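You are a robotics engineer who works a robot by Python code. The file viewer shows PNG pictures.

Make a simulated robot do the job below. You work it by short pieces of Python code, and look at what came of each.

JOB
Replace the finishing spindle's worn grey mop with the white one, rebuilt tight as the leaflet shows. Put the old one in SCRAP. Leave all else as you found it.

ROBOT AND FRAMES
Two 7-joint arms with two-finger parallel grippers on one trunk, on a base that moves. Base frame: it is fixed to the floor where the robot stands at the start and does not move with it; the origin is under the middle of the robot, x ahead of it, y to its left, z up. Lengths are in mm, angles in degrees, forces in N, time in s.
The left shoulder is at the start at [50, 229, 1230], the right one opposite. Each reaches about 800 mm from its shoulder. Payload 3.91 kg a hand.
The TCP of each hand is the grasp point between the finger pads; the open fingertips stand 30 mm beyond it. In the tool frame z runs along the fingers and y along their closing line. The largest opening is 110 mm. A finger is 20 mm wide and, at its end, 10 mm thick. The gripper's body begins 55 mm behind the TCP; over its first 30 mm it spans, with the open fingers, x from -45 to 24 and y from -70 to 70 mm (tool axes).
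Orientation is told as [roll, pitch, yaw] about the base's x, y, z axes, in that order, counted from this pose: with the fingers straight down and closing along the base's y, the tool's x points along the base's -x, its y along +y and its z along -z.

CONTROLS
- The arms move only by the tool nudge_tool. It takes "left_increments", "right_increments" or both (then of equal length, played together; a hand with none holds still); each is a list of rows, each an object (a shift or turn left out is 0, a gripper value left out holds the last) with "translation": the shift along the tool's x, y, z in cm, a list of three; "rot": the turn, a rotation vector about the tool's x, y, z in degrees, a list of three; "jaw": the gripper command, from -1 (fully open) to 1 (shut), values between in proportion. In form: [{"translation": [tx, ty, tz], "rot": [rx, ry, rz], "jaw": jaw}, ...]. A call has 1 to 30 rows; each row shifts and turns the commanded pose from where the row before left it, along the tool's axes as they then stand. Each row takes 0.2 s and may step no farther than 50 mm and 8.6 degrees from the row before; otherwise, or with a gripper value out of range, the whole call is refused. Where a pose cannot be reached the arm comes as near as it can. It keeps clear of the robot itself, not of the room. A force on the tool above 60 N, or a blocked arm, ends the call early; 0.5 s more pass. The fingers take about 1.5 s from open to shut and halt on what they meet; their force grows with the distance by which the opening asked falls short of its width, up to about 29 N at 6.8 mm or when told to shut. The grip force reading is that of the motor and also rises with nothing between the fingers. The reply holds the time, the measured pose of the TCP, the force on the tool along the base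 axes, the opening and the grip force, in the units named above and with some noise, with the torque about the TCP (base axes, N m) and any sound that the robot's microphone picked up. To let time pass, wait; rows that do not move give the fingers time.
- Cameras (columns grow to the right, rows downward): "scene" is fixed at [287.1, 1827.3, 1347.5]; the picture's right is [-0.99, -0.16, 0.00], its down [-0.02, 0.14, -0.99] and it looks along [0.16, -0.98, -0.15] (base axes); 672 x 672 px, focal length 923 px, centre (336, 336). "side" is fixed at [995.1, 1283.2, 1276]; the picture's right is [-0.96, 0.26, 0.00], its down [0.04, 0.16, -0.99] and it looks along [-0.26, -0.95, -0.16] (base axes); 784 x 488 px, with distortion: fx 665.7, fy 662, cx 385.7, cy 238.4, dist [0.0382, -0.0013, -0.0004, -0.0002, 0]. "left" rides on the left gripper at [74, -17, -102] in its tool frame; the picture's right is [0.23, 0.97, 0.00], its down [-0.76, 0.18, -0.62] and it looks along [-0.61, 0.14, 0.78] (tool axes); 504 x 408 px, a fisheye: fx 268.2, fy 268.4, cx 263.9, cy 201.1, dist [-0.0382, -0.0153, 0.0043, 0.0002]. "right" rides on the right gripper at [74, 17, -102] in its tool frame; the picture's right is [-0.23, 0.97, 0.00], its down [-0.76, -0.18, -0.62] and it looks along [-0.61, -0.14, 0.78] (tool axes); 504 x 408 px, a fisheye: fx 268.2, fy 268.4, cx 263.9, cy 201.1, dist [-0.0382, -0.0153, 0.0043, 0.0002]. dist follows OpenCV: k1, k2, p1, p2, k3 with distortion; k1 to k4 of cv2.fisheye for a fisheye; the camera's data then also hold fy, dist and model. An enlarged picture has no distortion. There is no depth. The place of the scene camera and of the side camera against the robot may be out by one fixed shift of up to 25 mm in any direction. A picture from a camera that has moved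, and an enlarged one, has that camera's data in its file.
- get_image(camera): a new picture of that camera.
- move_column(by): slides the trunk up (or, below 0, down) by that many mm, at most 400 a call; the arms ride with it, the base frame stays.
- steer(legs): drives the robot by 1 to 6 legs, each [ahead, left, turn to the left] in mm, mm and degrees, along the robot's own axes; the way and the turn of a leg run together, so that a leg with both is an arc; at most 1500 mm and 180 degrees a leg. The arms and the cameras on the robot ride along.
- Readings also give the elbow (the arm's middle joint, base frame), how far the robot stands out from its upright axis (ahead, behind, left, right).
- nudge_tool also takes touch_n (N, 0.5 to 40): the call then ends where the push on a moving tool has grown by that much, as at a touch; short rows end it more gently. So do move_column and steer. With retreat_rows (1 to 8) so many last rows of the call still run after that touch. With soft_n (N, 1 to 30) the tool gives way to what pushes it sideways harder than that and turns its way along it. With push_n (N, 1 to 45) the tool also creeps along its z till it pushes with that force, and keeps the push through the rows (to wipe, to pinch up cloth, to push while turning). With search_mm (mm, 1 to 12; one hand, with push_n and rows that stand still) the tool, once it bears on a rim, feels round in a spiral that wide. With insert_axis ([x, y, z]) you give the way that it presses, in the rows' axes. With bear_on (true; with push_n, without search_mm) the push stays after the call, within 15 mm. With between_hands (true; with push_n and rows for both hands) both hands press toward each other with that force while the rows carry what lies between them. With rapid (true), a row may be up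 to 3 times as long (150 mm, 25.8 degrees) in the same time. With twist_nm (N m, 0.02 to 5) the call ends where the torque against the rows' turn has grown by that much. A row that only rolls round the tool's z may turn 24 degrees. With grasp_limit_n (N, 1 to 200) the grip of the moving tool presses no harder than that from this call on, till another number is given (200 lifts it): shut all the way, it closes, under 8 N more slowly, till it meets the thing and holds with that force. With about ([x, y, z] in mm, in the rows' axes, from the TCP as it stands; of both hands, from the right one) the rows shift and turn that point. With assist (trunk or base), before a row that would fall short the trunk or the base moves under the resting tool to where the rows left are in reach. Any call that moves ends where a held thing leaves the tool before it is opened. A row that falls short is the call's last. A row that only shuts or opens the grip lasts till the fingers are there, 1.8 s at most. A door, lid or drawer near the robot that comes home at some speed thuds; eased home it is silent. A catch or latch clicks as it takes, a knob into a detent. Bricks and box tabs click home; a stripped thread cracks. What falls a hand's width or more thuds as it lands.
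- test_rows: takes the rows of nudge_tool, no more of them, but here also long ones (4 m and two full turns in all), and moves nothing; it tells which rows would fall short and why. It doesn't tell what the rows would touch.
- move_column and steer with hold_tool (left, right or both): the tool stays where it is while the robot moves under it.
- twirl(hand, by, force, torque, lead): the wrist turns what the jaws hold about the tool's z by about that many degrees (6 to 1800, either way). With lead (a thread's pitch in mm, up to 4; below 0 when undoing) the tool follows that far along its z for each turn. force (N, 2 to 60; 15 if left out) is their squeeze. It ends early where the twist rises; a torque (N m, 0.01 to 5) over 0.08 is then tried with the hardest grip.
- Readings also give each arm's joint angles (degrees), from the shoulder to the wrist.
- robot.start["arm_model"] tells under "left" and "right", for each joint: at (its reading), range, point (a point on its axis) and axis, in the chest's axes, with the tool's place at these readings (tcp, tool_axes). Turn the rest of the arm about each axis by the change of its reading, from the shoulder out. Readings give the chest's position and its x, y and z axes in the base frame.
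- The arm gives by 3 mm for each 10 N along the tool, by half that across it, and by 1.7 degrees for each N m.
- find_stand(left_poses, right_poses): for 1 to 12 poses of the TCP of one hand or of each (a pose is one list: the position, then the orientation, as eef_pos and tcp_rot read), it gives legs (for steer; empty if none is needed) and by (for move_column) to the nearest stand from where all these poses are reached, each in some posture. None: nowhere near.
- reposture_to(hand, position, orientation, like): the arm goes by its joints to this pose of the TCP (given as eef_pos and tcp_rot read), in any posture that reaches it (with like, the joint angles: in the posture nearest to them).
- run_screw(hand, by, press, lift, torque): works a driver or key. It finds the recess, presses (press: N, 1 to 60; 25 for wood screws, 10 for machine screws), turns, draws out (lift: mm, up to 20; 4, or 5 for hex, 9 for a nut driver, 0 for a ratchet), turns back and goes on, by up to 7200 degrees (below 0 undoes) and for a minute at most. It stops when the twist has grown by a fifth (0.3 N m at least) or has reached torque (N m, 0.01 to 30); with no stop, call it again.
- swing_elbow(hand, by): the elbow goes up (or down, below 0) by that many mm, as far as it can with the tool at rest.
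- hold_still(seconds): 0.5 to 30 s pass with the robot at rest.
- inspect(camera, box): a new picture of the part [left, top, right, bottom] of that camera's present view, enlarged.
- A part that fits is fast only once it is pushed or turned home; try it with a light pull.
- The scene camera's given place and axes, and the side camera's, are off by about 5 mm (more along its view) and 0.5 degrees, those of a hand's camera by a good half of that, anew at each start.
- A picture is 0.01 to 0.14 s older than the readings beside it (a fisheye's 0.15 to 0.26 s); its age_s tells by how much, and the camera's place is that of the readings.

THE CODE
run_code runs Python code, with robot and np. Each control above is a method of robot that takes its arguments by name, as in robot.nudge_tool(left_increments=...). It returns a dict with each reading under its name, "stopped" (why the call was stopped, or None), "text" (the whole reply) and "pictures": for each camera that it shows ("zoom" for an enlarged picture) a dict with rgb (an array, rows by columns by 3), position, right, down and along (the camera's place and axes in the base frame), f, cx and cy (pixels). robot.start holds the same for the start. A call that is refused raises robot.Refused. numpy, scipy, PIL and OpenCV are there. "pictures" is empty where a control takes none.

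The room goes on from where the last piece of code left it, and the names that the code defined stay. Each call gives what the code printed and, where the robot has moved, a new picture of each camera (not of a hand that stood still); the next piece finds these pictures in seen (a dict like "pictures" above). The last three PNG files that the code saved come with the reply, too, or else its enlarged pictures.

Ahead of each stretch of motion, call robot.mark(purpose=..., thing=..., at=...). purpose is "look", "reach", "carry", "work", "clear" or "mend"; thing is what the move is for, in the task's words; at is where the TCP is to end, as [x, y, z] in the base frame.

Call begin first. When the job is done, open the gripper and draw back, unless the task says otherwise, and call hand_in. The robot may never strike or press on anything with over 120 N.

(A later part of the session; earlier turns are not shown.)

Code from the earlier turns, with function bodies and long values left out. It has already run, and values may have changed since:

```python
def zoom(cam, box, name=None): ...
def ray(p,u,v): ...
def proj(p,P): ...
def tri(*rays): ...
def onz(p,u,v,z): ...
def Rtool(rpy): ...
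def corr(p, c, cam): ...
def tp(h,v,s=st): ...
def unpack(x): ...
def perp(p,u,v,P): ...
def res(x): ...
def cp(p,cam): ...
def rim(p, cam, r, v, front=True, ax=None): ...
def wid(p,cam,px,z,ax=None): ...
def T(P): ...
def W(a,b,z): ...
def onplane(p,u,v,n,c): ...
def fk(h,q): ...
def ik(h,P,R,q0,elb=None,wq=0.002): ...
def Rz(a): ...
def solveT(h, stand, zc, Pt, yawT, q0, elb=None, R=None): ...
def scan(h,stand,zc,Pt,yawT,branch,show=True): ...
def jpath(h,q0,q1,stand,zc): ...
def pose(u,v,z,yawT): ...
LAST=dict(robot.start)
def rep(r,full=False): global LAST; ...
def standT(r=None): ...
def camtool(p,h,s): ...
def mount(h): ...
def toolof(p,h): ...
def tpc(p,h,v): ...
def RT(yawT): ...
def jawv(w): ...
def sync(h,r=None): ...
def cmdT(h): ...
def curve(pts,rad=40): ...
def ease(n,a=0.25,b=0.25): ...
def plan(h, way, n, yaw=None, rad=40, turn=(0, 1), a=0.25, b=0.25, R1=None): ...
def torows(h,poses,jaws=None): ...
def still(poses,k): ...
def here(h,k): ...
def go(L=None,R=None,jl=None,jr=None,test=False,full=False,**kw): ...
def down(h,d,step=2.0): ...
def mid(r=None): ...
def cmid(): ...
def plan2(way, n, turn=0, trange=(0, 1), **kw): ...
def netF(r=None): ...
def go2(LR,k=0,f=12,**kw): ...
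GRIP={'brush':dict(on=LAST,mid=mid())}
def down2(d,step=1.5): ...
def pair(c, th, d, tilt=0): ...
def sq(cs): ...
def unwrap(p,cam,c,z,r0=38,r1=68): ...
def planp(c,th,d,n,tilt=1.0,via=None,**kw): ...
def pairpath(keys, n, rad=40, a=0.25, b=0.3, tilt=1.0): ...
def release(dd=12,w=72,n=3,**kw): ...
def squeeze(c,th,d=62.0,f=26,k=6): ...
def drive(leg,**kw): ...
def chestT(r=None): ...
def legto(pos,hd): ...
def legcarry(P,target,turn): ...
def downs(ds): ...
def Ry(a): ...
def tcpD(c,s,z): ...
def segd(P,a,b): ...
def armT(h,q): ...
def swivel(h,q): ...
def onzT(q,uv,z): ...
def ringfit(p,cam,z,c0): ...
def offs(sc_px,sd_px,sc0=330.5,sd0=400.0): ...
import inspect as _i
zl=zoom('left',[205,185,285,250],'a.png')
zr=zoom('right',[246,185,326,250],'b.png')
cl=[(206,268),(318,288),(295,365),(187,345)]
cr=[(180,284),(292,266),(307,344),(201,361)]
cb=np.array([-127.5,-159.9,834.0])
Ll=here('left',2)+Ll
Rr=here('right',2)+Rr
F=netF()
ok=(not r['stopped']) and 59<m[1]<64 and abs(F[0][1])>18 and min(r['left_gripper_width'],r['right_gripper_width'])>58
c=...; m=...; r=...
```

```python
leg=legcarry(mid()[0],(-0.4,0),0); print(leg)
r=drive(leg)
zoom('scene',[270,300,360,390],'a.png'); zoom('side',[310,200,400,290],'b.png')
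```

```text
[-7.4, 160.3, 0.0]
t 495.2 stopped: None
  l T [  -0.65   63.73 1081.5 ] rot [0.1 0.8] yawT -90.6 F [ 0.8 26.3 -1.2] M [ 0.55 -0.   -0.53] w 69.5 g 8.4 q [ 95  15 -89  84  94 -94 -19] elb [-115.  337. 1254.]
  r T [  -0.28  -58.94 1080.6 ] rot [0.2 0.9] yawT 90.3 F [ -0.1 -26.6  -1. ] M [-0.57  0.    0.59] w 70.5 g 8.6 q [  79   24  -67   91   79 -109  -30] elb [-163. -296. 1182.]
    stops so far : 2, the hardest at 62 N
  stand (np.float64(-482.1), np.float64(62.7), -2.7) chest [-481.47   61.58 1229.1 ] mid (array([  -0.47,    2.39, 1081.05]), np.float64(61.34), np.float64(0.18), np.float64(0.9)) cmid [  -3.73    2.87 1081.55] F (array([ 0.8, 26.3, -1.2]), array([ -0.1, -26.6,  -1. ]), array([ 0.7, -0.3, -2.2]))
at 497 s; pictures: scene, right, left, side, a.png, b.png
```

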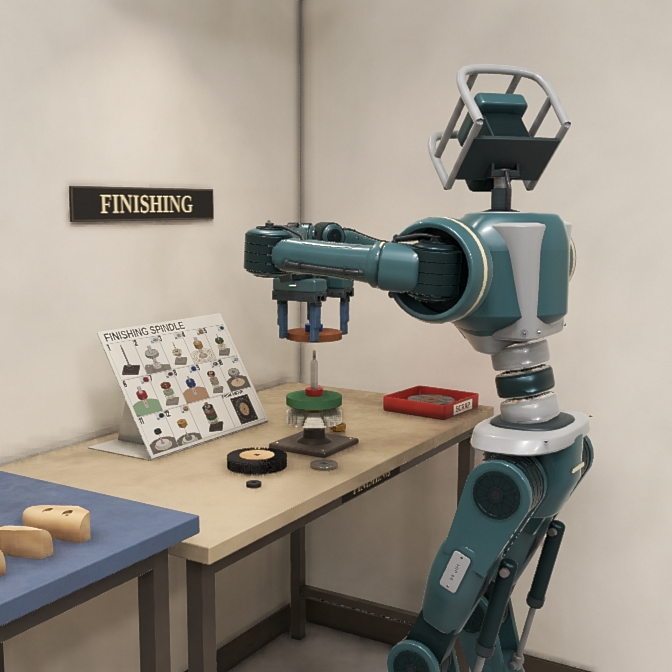

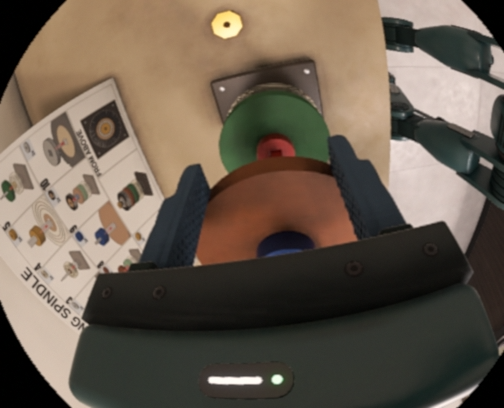

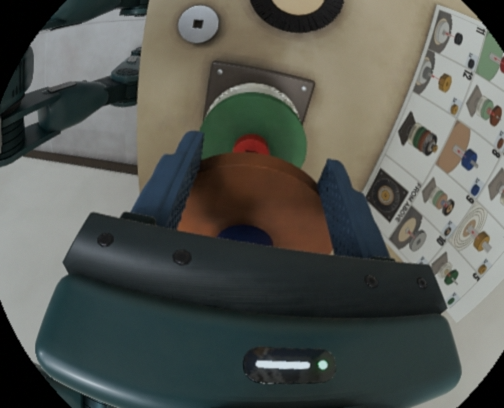

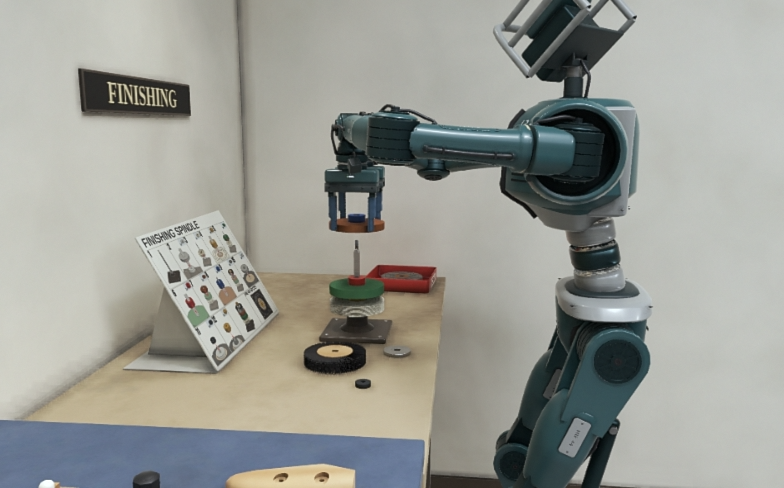

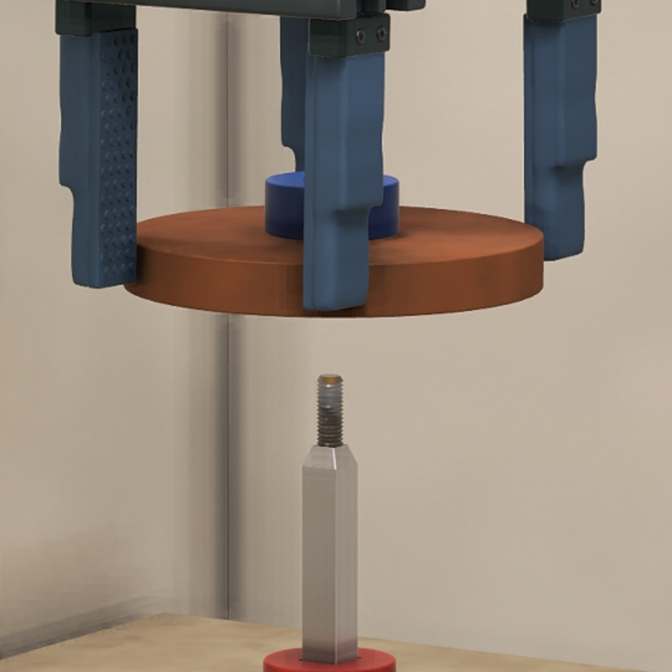

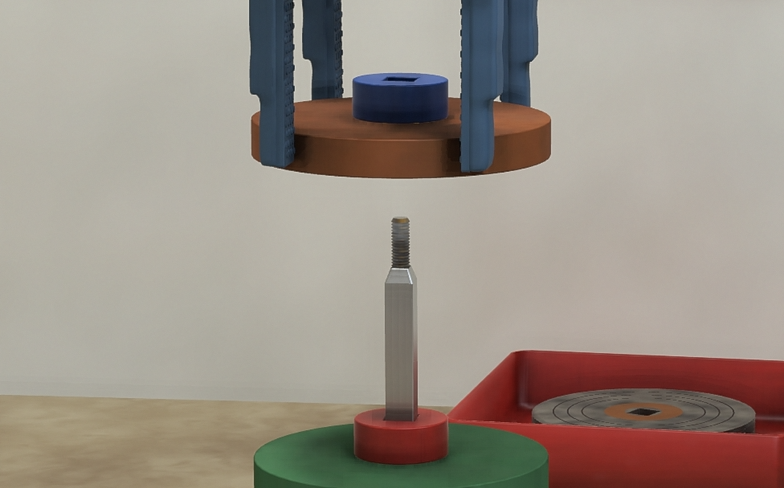

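```python
print(offs(333,401,sd0=399.7))
c=cmid()
r=go2(plan2([c+np.array([0.4,0.4,-23])],6),k=1,f=26)
zoom('scene',[270,300,360,390],'a.png'); zoom('side',[310,200,400,290],'b.png'); zoom('side',[345,212,370,232],'c.png')
```

```text
[-0.45 -0.69]
t 500.5 stopped: None
  l T [  -0.6    63.32 1058.2 ] rot [0.1 0.8] yawT -90.6 F [ 0.1 25.8 -0.8] M [ 0.57 -0.06 -0.5 ] w 69.5 g 8.2 q [ 92  16 -90  85  92 -92 -19] elb [-113.  337. 1240.]
  r T [  -0.21  -57.51 1057.7 ] rot [0.1 0.8] yawT 90.3 F [ -0.3 -26.9  -0.6] M [-0.56  0.04  0.53] w 70.6 g 8.3 q [  77   25  -68   91   77 -106  -31] elb [-162. -297. 1170.]
    left joints allow a turn about the tool's z of : [150.0, -150.0]
    right joints allow a turn about the tool's z of : [200.0, -140.0]
    stops so far : 2, the hardest at 62 N
  mid (array([  -0.4 ,    2.9 , 1057.95]), np.float64(60.42), np.float64(0.18), np.float64(0.5)) F (array([ 0.1, 25.8, -0.8]), array([ -0.3, -26.9,  -0.6]), array([-0.2, -1.1, -1.4]))
at 503 s; pictures: scene, right, left, side, a.png, b.png, c.png
```

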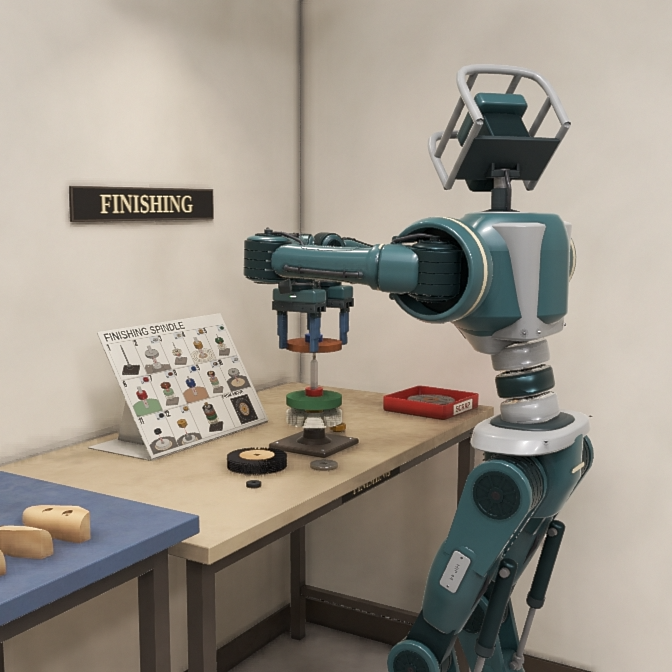

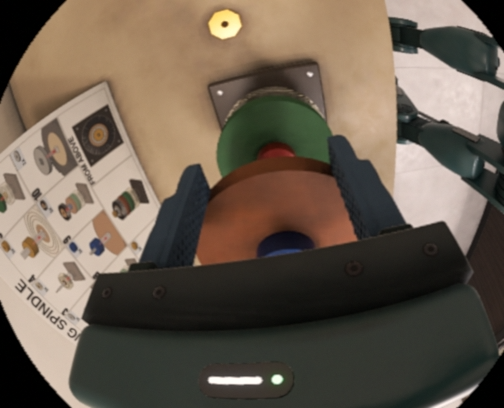

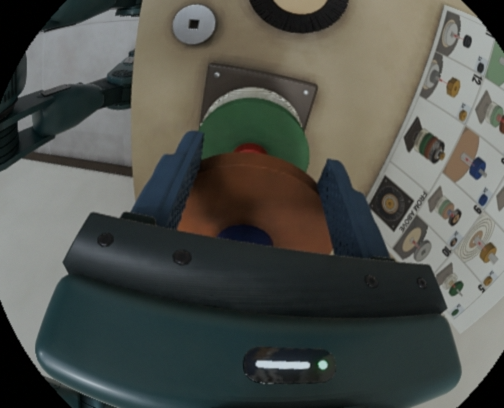

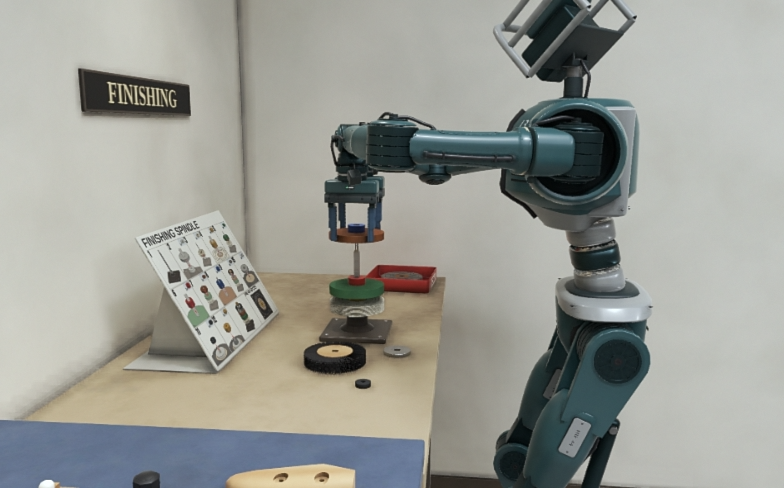

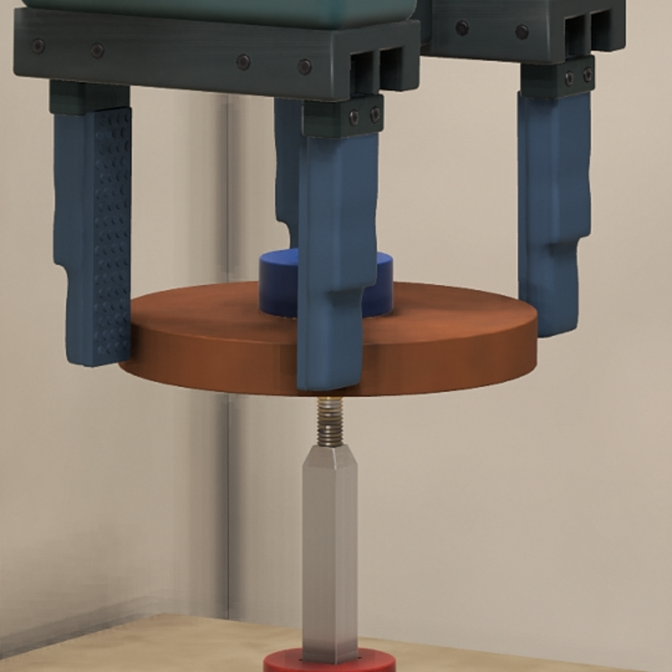

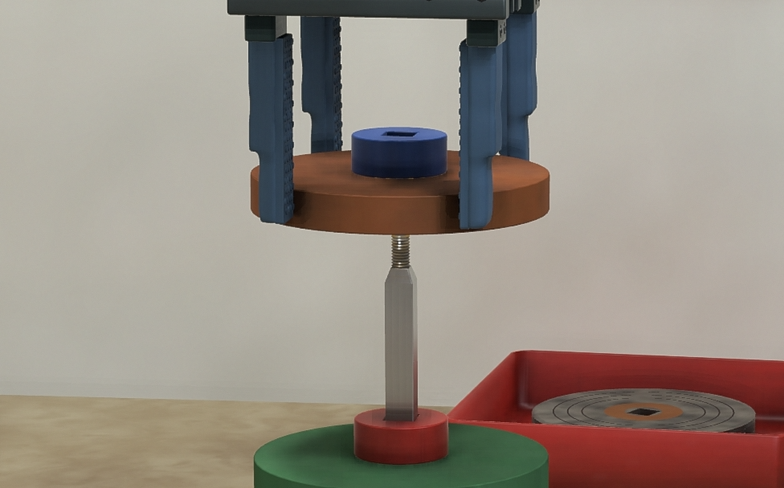

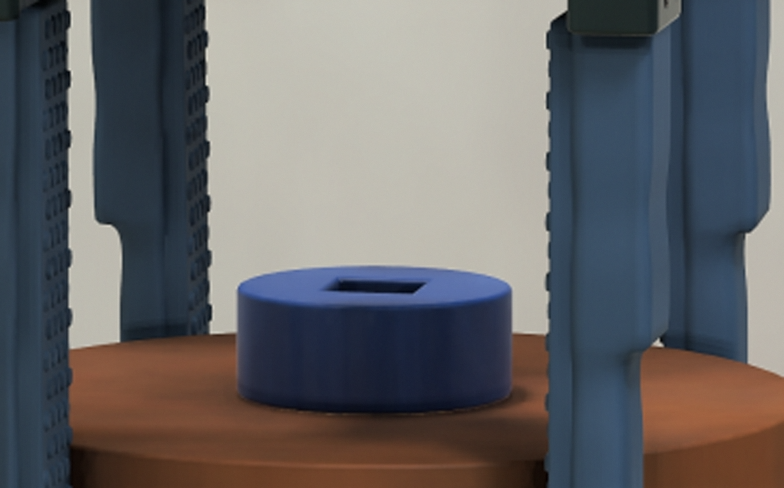

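```python
c=cmid()
r=go2(plan2([c+np.array([0.1,-1.9,-2]),c+np.array([0.1,-2.0,-66])],17,rad=1.5,a=0.3,b=0.2),k=1,f=26)
zoom('scene',[270,330,360,420],'a.png'); zoom('side',[310,230,400,320],'b.png')
```

```text
t 508.8 stopped: None
  l T [  0.16  60.93 993.3 ] rot [0.2 1.1] yawT -90.5 F [-1.1 27.7 -0.2] M [ 0.6  -0.01 -0.52] w 69.6 g 8.3 q [ 86  15 -93  84  86 -86 -19] elb [-114.  334. 1207.]
  r T [  0.25 -60.78 990.9 ] rot [0.2 0.9] yawT 90.3 F [ -0.6 -27.    0.5] M [-0.53  0.1   0.66] w 70.6 g 7.8 q [  70   26  -72   90   72 -100  -32] elb [-173. -300. 1138.]
    left joints allow a turn about the tool's z of : [150.0, -150.0]
    right joints allow a turn about the tool's z of : [150.0, -140.0]
    stops so far : 2, the hardest at 62 N
  mid (array([  0.21,   0.08, 992.1 ]), np.float64(60.86), np.float64(0.05), np.float64(2.4)) F (array([-1.1, 27.7, -0.2]), array([ -0.6, -27. ,   0.5]), array([-1.7,  0.7,  0.3]))
at 510 s; pictures: scene, right, left, side, a.png, b.png
```

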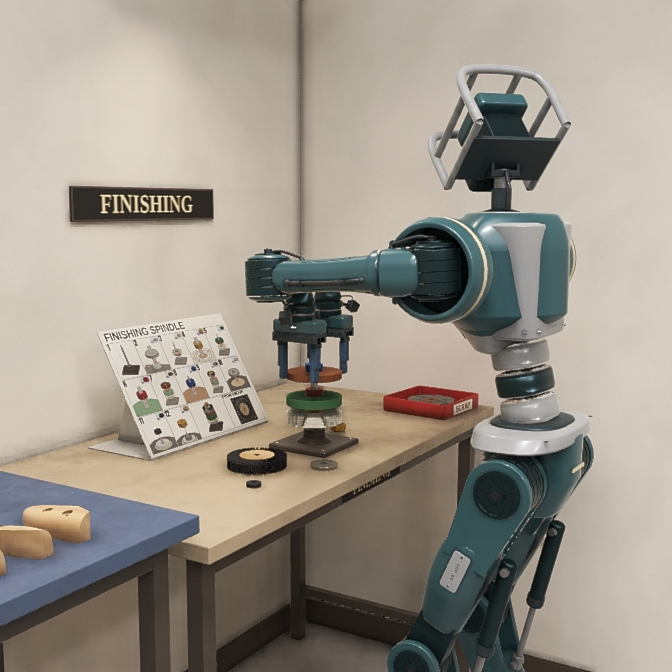

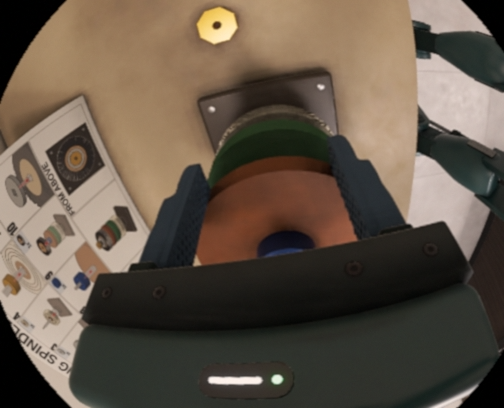

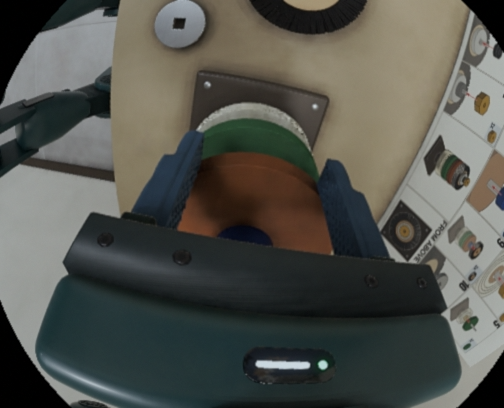

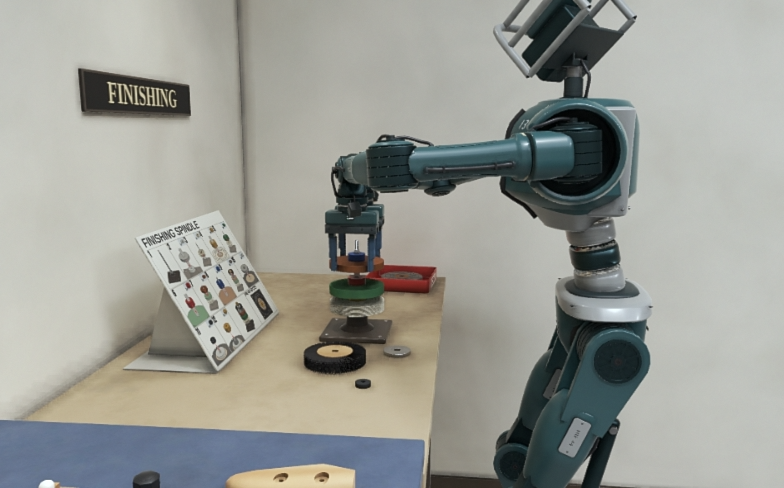

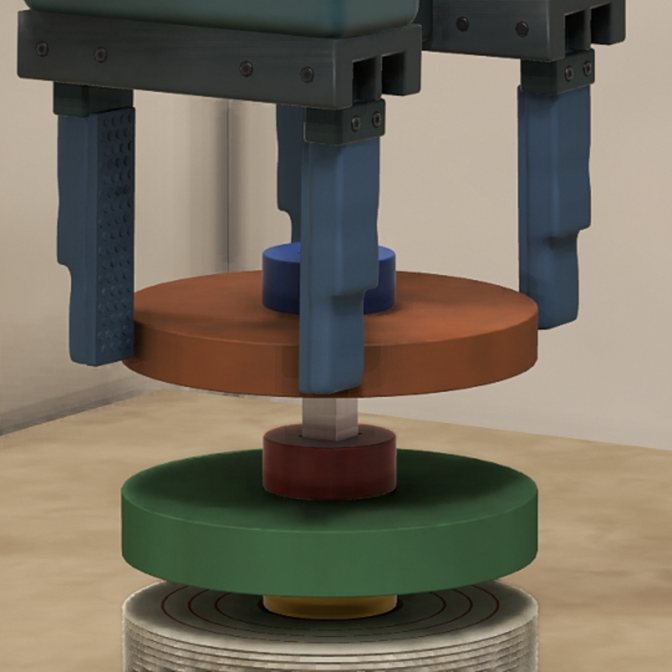

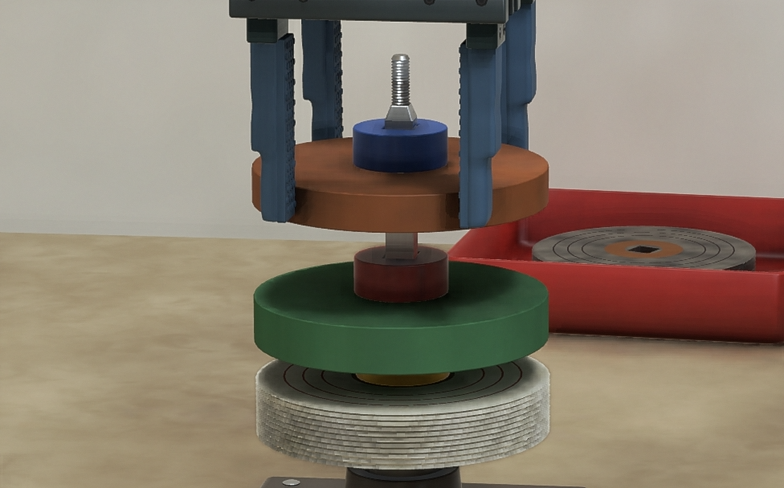

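```python
c=cmid()
r=go2(plan2([c+np.array([-0.3,0,-18])],5,a=0.3,b=0.3),k=0,f=26)
if not r['stopped']:
    r=go2(down2(10,1.5),f=26,touch_n=4.5)
zoom('scene',[270,340,360,430],'a.png'); zoom('side',[310,240,400,330],'b.png')
```

```text
t 514.3 stopped: None
  l T [  0.45  61.26 974.2 ] rot [0.2 1. ] yawT -90.4 F [ 0.1 26.7 -0.6] M [ 0.54 -0.09 -0.57] w 69.5 g 8.9 q [ 84  15 -94  83  85 -85 -19] elb [-115.  334. 1196.]
  r T [  1.18 -59.86 975.  ] rot [0.2 1. ] yawT 90.3 F [  0.4 -25.4  -1. ] M [-0.58  0.12  0.54] w 70.6 g 8.0 q [ 69  26 -73  90  70 -98 -33] elb [-174. -298. 1132.]
    left joints allow a turn about the tool's z of : [150.0, -150.0]
    right joints allow a turn about the tool's z of : [150.0, -140.0]
    stops so far : 2, the hardest at 62 N
  mid (array([  0.82,   0.7 , 974.6 ]), np.float64(60.57), np.float64(0.34), np.float64(-0.8)) F (array([ 0.1, 26.7, -0.6]), array([  0.4, -25.4,  -1. ]), array([ 0.5,  1.3, -1.6]))
t 516.4 stopped: stopped in row 7 (right hand): the force on the tool changed by as much as was asked; the commanded pose now lies on the row's line, as far along as the tool got
  l T [ -0.11  62.65 967.9 ] rot [0.  1.5] yawT -90.6 F [-1.2  4.2  1.2] M [ 0.1  -0.1  -0.01] w 64.6 g 2.7 q [ 84  14 -94  82  84 -85 -20] elb [-119.  335. 1193.]
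  r T [  0.21 -62.52 967.6 ] rot [0.  1.5] yawT 90.3 F [-0.3 -5.7  0.6] M [-0.09  0.09  0.04] w 66.9 g 4.8 q [ 68  26 -73  89  70 -98 -33] elb [-176. -299. 1130.]
    left joints allow a turn about the tool's z of : [150.0, -190.0]
    right joints allow a turn about the tool's z of : [210.0, -140.0]
    stops so far : 2, the hardest at 62 N
  mid (array([  0.05,   0.07, 967.75]), np.float64(62.59), np.float64(0.15), np.float64(0.3)) F (array([-1.2,  4.2,  1.2]), array([-0.3, -5.7,  0.6]), array([-1.4, -1.5,  1.8]))
at 518 s; pictures: scene, right, left, side, a.png, b.png
```

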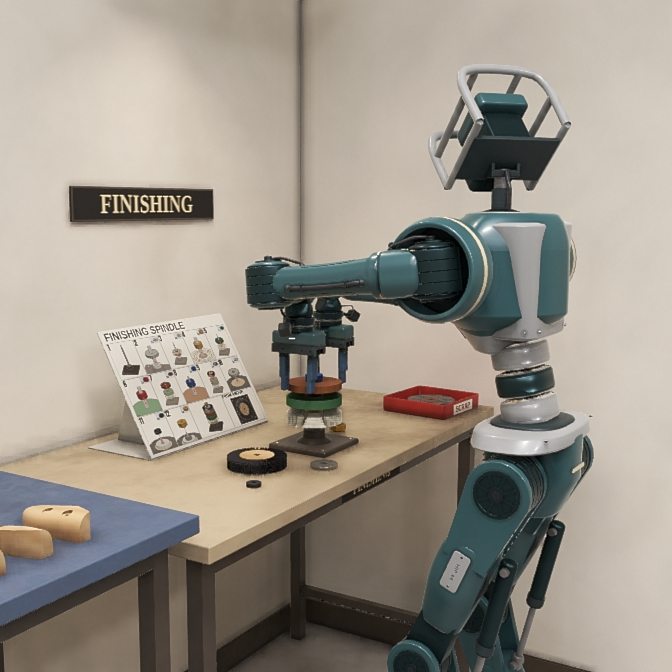

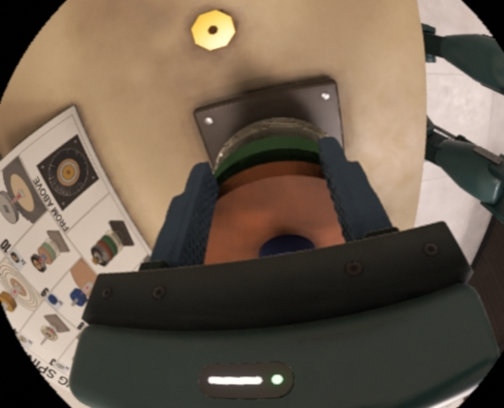

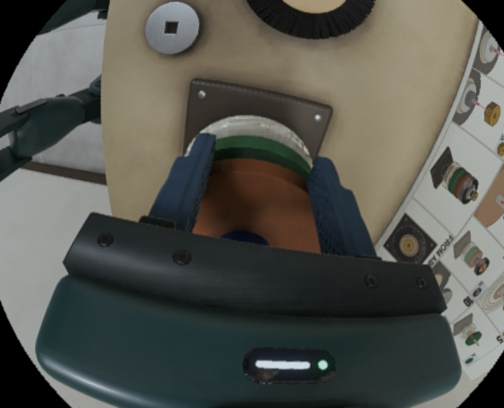

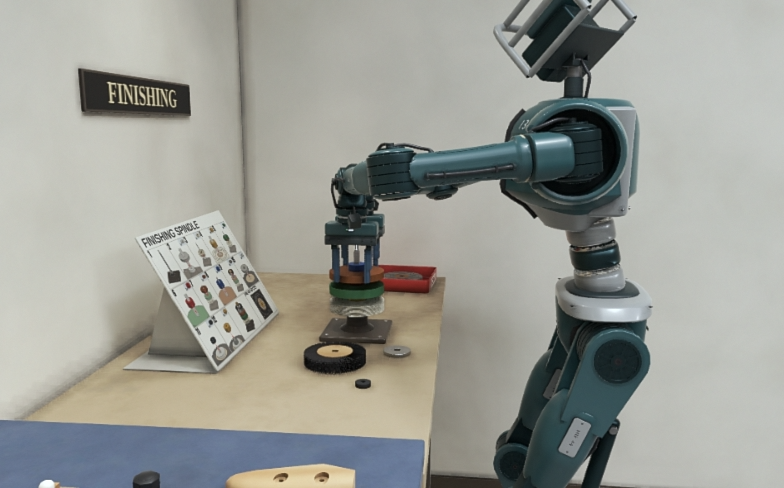

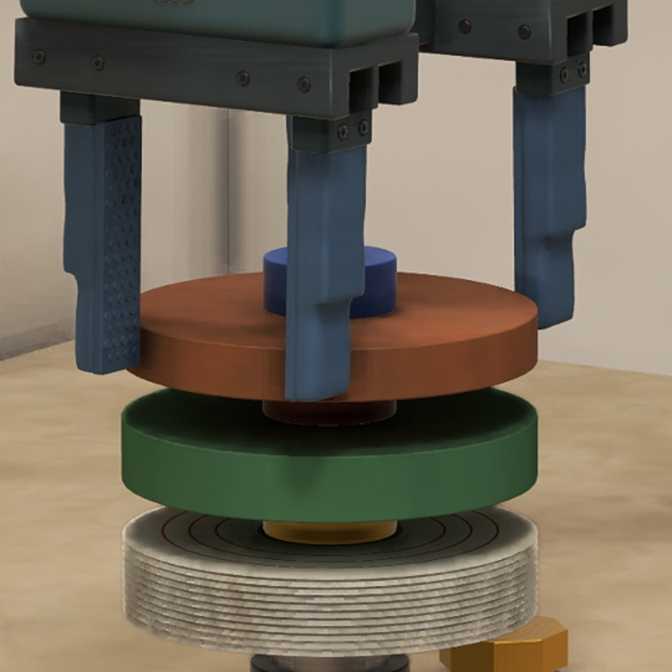

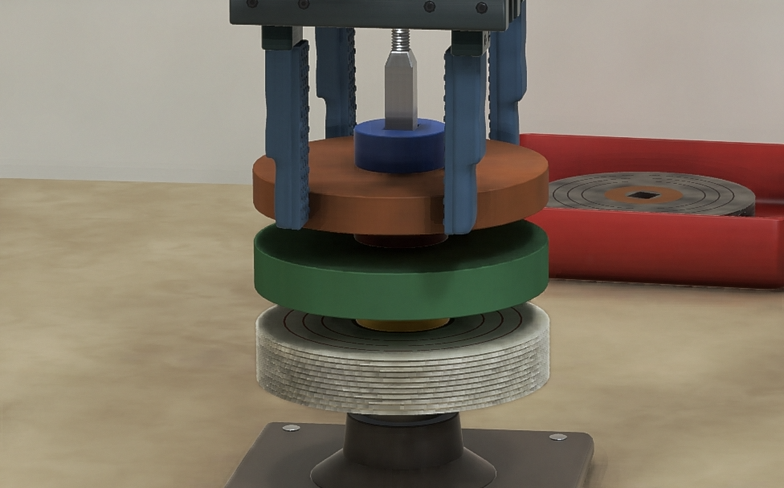

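```python
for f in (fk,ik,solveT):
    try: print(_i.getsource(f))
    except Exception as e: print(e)
print(GRIP)
zs=zoom('side',[298,335,372,381],'a.png'); zc=zoom('scene',[222,425,292,495],'b.png')
print(LAST['left_joint angles'],LAST['right_joint angles'])
```

```text
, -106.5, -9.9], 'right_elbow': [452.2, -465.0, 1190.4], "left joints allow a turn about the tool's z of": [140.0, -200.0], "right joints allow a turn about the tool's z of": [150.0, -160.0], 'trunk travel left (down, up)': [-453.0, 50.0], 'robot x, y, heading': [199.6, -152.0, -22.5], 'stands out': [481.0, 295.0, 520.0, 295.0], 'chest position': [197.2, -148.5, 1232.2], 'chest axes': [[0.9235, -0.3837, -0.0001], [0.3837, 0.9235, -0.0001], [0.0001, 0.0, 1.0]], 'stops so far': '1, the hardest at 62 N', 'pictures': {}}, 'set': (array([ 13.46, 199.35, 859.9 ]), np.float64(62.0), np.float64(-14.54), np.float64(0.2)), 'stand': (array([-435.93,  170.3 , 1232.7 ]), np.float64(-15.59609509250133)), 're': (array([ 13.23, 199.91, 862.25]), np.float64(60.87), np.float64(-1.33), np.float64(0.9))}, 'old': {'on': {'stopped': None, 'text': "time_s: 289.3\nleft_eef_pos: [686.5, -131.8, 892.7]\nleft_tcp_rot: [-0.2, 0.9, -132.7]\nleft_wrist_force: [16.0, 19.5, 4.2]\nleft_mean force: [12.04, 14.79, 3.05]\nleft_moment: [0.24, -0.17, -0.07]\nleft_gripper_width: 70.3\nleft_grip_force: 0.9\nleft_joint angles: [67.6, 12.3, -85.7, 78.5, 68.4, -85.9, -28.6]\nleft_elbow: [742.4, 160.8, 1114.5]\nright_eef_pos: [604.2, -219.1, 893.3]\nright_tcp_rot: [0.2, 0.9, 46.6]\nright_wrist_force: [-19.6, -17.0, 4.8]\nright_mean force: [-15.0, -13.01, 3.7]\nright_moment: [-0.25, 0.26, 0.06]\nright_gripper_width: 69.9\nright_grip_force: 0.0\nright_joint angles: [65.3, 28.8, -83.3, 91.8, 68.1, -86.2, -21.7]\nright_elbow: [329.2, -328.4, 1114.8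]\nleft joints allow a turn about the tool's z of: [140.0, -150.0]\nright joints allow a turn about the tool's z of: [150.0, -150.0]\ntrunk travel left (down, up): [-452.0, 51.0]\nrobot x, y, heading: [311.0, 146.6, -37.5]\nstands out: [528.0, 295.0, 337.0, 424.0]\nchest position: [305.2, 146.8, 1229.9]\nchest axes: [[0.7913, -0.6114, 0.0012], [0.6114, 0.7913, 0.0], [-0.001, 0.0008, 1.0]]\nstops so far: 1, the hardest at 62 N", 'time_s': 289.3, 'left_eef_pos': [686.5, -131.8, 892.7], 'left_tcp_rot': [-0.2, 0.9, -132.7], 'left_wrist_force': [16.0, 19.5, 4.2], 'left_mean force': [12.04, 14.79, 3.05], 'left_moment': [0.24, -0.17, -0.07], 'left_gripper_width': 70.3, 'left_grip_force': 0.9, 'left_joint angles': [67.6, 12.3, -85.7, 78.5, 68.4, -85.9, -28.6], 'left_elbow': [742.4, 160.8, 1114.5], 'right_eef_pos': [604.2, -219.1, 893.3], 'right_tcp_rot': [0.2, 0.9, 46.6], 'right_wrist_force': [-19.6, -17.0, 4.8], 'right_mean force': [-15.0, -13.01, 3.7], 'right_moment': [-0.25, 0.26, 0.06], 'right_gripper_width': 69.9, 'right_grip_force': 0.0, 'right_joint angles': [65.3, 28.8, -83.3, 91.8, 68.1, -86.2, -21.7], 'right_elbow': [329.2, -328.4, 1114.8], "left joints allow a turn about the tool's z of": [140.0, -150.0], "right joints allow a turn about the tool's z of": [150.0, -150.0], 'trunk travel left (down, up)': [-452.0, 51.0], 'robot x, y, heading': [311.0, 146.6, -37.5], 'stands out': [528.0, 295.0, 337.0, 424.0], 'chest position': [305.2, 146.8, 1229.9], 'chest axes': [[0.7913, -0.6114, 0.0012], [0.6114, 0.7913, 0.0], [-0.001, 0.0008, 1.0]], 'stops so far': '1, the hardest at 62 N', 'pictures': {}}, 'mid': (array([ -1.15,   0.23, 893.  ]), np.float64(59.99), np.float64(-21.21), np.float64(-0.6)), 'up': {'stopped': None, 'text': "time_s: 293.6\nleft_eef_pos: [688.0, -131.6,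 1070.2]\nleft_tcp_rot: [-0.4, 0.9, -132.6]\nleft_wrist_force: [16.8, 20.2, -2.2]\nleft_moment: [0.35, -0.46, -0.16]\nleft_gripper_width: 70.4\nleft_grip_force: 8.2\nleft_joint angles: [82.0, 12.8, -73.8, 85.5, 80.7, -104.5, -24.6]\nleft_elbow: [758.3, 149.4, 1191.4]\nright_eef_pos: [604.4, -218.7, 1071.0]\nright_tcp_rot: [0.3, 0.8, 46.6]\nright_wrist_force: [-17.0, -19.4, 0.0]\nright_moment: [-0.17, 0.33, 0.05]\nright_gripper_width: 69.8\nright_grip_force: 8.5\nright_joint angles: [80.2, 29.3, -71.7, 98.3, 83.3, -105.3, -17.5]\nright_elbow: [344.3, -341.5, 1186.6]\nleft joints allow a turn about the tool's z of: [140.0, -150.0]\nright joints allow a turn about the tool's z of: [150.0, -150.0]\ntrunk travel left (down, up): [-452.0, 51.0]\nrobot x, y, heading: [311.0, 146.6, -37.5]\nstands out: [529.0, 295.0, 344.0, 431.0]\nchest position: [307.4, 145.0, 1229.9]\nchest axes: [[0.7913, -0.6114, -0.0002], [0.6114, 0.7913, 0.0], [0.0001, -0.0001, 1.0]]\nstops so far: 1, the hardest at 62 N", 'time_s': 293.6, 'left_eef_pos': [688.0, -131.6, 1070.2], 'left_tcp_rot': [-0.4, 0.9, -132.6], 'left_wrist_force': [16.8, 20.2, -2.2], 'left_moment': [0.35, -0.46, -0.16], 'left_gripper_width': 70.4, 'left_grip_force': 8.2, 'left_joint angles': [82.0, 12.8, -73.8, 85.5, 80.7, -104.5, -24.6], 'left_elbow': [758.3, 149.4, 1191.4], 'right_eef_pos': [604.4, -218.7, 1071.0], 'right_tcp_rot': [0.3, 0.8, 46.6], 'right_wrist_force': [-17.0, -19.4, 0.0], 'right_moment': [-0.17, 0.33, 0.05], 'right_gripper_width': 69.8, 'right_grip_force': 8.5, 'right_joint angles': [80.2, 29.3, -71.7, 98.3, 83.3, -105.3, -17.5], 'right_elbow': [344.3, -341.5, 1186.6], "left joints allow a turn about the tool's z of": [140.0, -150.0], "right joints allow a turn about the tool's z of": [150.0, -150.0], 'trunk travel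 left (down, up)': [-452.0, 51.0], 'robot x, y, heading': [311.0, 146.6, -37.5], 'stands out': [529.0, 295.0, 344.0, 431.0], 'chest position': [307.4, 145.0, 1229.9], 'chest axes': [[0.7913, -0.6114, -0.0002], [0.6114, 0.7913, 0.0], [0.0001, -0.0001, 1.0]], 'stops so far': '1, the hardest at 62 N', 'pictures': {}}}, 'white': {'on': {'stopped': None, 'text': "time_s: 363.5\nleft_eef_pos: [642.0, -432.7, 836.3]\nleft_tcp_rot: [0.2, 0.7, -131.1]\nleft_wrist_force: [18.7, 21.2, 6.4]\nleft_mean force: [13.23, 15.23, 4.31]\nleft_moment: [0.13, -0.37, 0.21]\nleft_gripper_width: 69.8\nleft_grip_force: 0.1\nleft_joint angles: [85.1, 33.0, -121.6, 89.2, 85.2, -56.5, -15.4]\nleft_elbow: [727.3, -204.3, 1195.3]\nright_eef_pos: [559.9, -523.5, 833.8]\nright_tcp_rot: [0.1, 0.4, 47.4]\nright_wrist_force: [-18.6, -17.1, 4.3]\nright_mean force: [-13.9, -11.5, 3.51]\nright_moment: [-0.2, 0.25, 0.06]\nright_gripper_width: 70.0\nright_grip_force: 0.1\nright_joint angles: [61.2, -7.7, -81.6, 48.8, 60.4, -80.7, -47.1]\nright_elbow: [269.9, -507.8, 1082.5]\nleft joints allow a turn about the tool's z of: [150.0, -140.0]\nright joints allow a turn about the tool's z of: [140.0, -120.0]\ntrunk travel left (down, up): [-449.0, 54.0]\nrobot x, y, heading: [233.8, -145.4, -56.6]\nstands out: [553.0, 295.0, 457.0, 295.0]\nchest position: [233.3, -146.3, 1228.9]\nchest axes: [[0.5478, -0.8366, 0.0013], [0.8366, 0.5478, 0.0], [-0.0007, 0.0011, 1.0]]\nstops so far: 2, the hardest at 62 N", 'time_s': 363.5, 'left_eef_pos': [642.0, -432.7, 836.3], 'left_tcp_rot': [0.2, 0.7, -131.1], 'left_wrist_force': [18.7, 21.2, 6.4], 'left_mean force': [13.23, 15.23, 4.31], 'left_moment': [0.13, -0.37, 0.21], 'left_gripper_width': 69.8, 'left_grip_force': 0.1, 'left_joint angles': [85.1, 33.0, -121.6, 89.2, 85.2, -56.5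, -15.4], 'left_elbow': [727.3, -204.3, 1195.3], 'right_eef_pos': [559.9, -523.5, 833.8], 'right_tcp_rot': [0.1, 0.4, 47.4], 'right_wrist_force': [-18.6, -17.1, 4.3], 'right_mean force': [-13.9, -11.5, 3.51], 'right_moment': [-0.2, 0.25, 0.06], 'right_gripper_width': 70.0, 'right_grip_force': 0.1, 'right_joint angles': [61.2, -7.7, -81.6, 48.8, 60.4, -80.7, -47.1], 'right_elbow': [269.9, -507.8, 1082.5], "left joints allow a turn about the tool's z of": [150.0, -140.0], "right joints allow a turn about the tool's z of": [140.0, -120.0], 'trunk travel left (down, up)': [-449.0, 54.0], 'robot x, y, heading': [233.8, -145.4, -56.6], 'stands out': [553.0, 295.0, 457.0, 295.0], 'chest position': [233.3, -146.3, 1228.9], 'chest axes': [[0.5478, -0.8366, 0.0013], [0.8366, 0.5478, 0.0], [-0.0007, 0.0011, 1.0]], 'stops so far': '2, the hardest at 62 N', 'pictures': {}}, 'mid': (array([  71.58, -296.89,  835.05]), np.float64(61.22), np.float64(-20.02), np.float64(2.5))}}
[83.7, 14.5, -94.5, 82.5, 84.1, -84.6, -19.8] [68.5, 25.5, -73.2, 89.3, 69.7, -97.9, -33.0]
at 521 s; pictures: a.png, b.png
```

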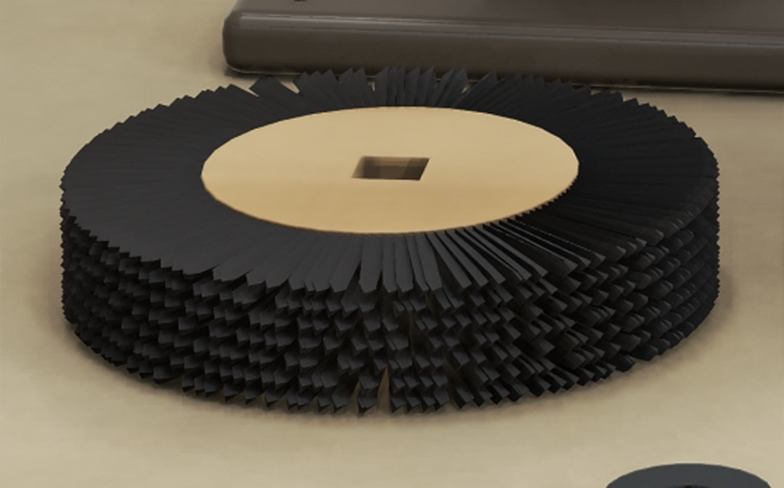

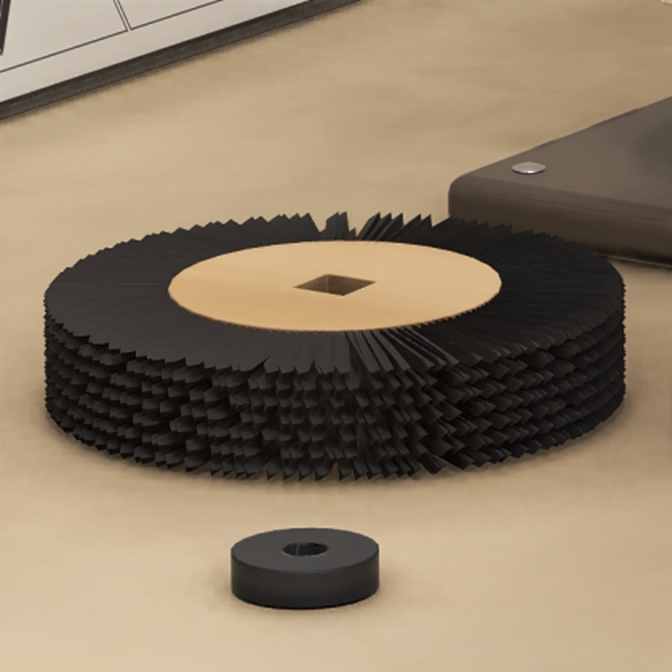

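```python
print(sq(onzT(cp(zs,'side'),[(362,156),(430,157),(422,181),(351,179)],826)))
print(sq(onzT(cp(zc,'scene'),[(327,273),(376,281),(344,296),(294,287)],826)))
```

```text
(array([ 12.73, 203.33, 826.  ]), np.float64(2.9), np.float64(13.38))
(array([ 10.96, 202.72, 826.  ]), np.float64(2.28), np.float64(13.12))
at 521 s; pictures: none, as the robot has not moved
```

```python
def simpath(h,poses):
    p0,hd=chestT(); Rs=Rz(hd); q=np.array(LAST[h+'_joint angles']); out=[]
    for P,R in poses:
        Pt=T(P); Rt=Rz(22.1)@R
        q,e,pts=ik(h,Rs.T@(Pt-p0),Rs.T@Rt,q)
        pts=(Rs@pts.T).T+p0
        cam=Pt+Rt@np.array([74,-17 if h=='left' else 17,-102])
        out.append((q.copy(),e,pts,cam,Pt))
    return out
def segd(a,b,p):
    t=np.clip((p-a)@(b-a)/((b-a)@(b-a)),0,1); return np.linalg.norm(a+t*(b-a)-p)
sync('left'); sync('right')
ck=np.array([13.0,201.0,835.0])
keys=[((0,0,985),0,71),((0,0,1068),0,71),((13,201,1068),-38,69),((13,201,835),-38,66)]
LR=pairpath(keys,28,rad=40)
for h,ps in zip(('left','right'),LR):
    for q,e,pts,cam,Pt in simpath(h,ps)[::2]:
        tip=np.array([0,0,1019.])
        print(h[0],Pt.round(),'q',q.round(),round(e,1),'elb',pts[3].round(),'wr',pts[5].round(),'d_fore',round(segd(pts[3],pts[5],tip)),'cam',cam.round())
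```

```text
l [ -0.  64. 970.] q [ 84.  15. -94.  83.  84. -85. -20.] 0.0 elb [-116.  334. 1196.] wr [  -0.   59. 1160.] d_fore 153 cam [ -16.  135. 1074.]
l [ -0.  69. 989.] q [ 86.  16. -93.  84.  86. -86. -20.] 0.0 elb [-117.  340. 1206.] wr [  -0.   64. 1179.] d_fore 172 cam [ -16.  140. 1093.]
l [  -0.   71. 1024.] q [ 89.  17. -91.  85.  88. -89. -20.] 0.0 elb [-116.  344. 1223.] wr [  -0.   67. 1214.] d_fore 207 cam [ -16.  143. 1128.]
l [   5.   87. 1063.] q [ 92.  19. -89.  86.  91. -93. -24.] 0.0 elb [-119.  358. 1241.] wr [   5.   84. 1253.] d_fore 248 cam [  -8.  160. 1166.]
l [  18.  129. 1068.] q [ 92.  25. -88.  88.  92. -93. -37.] 0.0 elb [-129.  389. 1243.] wr [  17.  127. 1258.] d_fore 271 cam [  16.  204. 1171.]
l [  30.  170. 1068.] q [ 92.  31. -88.  88.  92. -93. -51.] 0.0 elb [-140.  417. 1241.] wr [  30.  169. 1258.] d_fore 295 cam [  39.  245. 1170.]
l [  42.  210. 1068.] q [ 92.  36. -88.  87.  92. -93. -65.] 0.0 elb [-151.  440. 1240.] wr [  43.  210. 1258.] d_fore 321 cam [  63.  283. 1170.]
l [  53.  247. 1058.] q [ 91.  39. -88.  85.  91. -92. -78.] 0.0 elb [-162.  457. 1235.] wr [  54.  248. 1248.] d_fore 342 cam [  83.  317. 1160.]
l [  55.  255. 1016.] q [ 87.  40. -90.  84.  89. -88. -82.] 0.0 elb [-164.  461. 1217.] wr [  57.  257. 1206.] d_fore 323 cam [  88.  325. 1117.]
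l [ 55. 254. 970.] q [ 83.  39. -92.  83.  86. -83. -82.] 0.0 elb [-164.  458. 1198.] wr [  57.  257. 1160.] d_fore 299 cam [  88.  325. 1071.]
l [ 54. 254. 925.] q [ 78.  38. -93.  80.  84. -78. -83.] 0.0 elb [-164.  452. 1178.] wr [  56.  257. 1115.] d_fore 280 cam [  88.  324. 1026.]
l [ 54. 254. 884.] q [ 75.  36. -94.  77.  82. -74. -84.] 0.0 elb [-163.  444. 1160.] wr [  56.  256. 1074.] d_fore 268 cam [ 87. 324. 985.]
l [ 54. 253. 854.] q [ 72.  35. -95.  73.  81. -71. -85.] 0.0 elb [-163.  436. 1145.] wr [  56.  256. 1044.] d_fore 263 cam [ 87. 323. 954.]
l [ 54. 253. 837.] q [ 70.  34. -96.  71.  80. -69. -86.] 0.0 elb [-162.  431. 1137.] wr [  56.  256. 1027.] d_fore 262 cam [ 87. 323. 938.]
r [  0. -64. 970.] q [ 69.  26. -73.  90.  70. -98. -33.] 0.0 elb [-177. -300. 1131.] wr [   0.  -59. 1160.] d_fore 153 cam [ -16. -135. 1074.]
r [  0. -69. 989.] q [  70.   27.  -72.   91.   71. -100.  -33.] 0.0 elb [-176. -305. 1139.] wr [  -0.  -64. 1179.] d_fore 172 cam [ -17. -140. 1093.]
r [   0.  -71. 1024.] q [  73.   27.  -70.   92.   74. -103.  -32.] 0.0 elb [-172. -307. 1155.] wr [  -0.  -67. 1214.] d_fore 206 cam [ -17. -143. 1127.]
r [  -3.  -55. 1063.] q [  77.   24.  -68.   91.   77. -107.  -27.] 0.0 elb [-162. -294. 1171.] wr [  -3.  -52. 1252.] d_fore 238 cam [ -23. -127. 1166.]
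r [ -10.  -10. 1068.] q [  77.   18.  -68.   89.   77. -108.  -14.] 0.0 elb [-150. -260. 1171.] wr [ -10.   -8. 1258.] d_fore 232 cam [ -41.  -78. 1171.]
r [ -17.   38. 1068.] q [  77.   10.  -68.   86.   76. -108.   -2.] 0.0 elb [-141. -221. 1171.] wr [ -17.   39. 1258.] d_fore 223 cam [ -58.  -26. 1170.]
r [ -23.   87. 1068.] q [  78.    3.  -69.   81.   74. -107.    9.] 0.0 elb [-136. -179. 1172.] wr [ -23.   87. 1258.] d_fore 216 cam [ -73.   30. 1170.]
r [ -28.  135. 1058.] q [  78.   -5.  -70.   74.   71. -106.   18.] 0.0 elb [-138. -136. 1172.] wr [ -29.  134. 1248.] d_fore 208 cam [ -86.   84. 1160.]
r [ -29.  147. 1016.] q [  74.   -7.  -73.   72.   68. -101.   19.] 0.0 elb [-144. -128. 1152.] wr [ -31.  145. 1206.] d_fore 182 cam [ -89.   98. 1117.]
r [-29. 148. 970.] q [ 70.  -6. -76.  70.  65. -96.  18.] 0.0 elb [-150. -129. 1130.] wr [ -31.  145. 1160.] d_fore 155 cam [ -89.   98. 1071.]
r [-28. 148. 925.] q [ 66.  -7. -79.  67.  63. -92.  16.] 0.0 elb [-158. -127. 1111.] wr [ -30.  145. 1115.] d_fore 130 cam [ -88.   99. 1026.]
r [-28. 148. 884.] q [ 63.  -8. -82.  63.  61. -87.  14.] 0.0 elb [-166. -122. 1095.] wr [ -30.  146. 1074.] d_fore 112 cam [-88.  99. 985.]
r [-28. 149. 854.] q [ 61.  -9. -83.  58.  59. -83.  13.] 0.0 elb [-173. -115. 1084.] wr [ -30.  146. 1044.] d_fore 104 cam [-88. 100. 954.]
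r [-28. 149. 837.] q [ 59. -10. -84.  56.  59. -81.  12.] 0.0 elb [-177. -111. 1079.] wr [ -30.  146. 1027.] d_fore 102 cam [-88. 100. 938.]
at 521 s; pictures: none, as the robot has not moved
```

```python
robot.mark(purpose='clear',thing='brown wheel',at=list(map(float,W(0,0,1068))))
r=release(dd=9,w=70)
if not r['stopped']:
    robot.mark(purpose='reach',thing='black brush',at=list(map(float,W(*ck))))
    keys=[((0,0,1070),0,71),((13,201,1070),-38,69),((13,201,880),-38,67)]
    LR=pairpath(keys,26,rad=40)
    t=go(L=LR[0],R=LR[1],test=True)
    if 'every row' in t['text']:
        r=go(L=LR[0],R=LR[1]); print(mid())
```

```text
t 522.1 stopped: None
  l T [  0.75  69.05 966.6 ] rot [0.  1.1] yawT -90.4 F [ 0.3 -0.4  0.6] M [-0.01 -0.    0.02] w 69.7 g 0.1 q [ 83  16 -94  84  84 -84 -20] elb [-116.  341. 1195.]
  r T [  0.2  -67.82 967.6 ] rot [0.1 1. ] yawT 90.0 F [ 0.3  0.1 -0.3] M [-0.    0.01  0.02] w 70.5 g 0.0 q [ 68  27 -73  90  70 -98 -34] elb [-179. -303. 1130.]
    left joints allow a turn about the tool's z of : [150.0, -190.0]
    right joints allow a turn about the tool's z of : [210.0, -140.0]
    stops so far : 2, the hardest at 62 N
(array([  0.47,   0.62, 967.1 ]), np.float64(68.43), np.float64(-0.23), np.float64(-1.0))
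test: every row is in reach
t 527.7 stopped: None
  l T [ 55.21 254.68 880.7 ] rot [ 0.3 -0.9] yawT -128.1 F [ 0.6 -0.5 -0.3] M [ 0.    0.   -0.05] w 69.7 g 0.0 q [ 74  37 -94  77  82 -73 -84] elb [-165.  444. 1161.]
  r T [-28.42 146.46 880.6 ] rot [-0.4 -1.1] yawT 52.4 F [-0.3  0.1  0. ] M [-0.03 -0.    0.  ] w 70.5 g 0.1 q [ 68  -7 -90  63  69 -82  17] elb [-156. -126. 1114.]
    left joints allow a turn about the tool's z of : [80.0, -260.0]
    right joints allow a turn about the tool's z of : [180.0, -190.0]
    stops so far : 2, the hardest at 62 N
(array([ 13.39, 200.57, 880.65]), np.float64(68.38), np.float64(-37.7), np.float64(0.1))
at 528 s; pictures: scene, right, left, side
```

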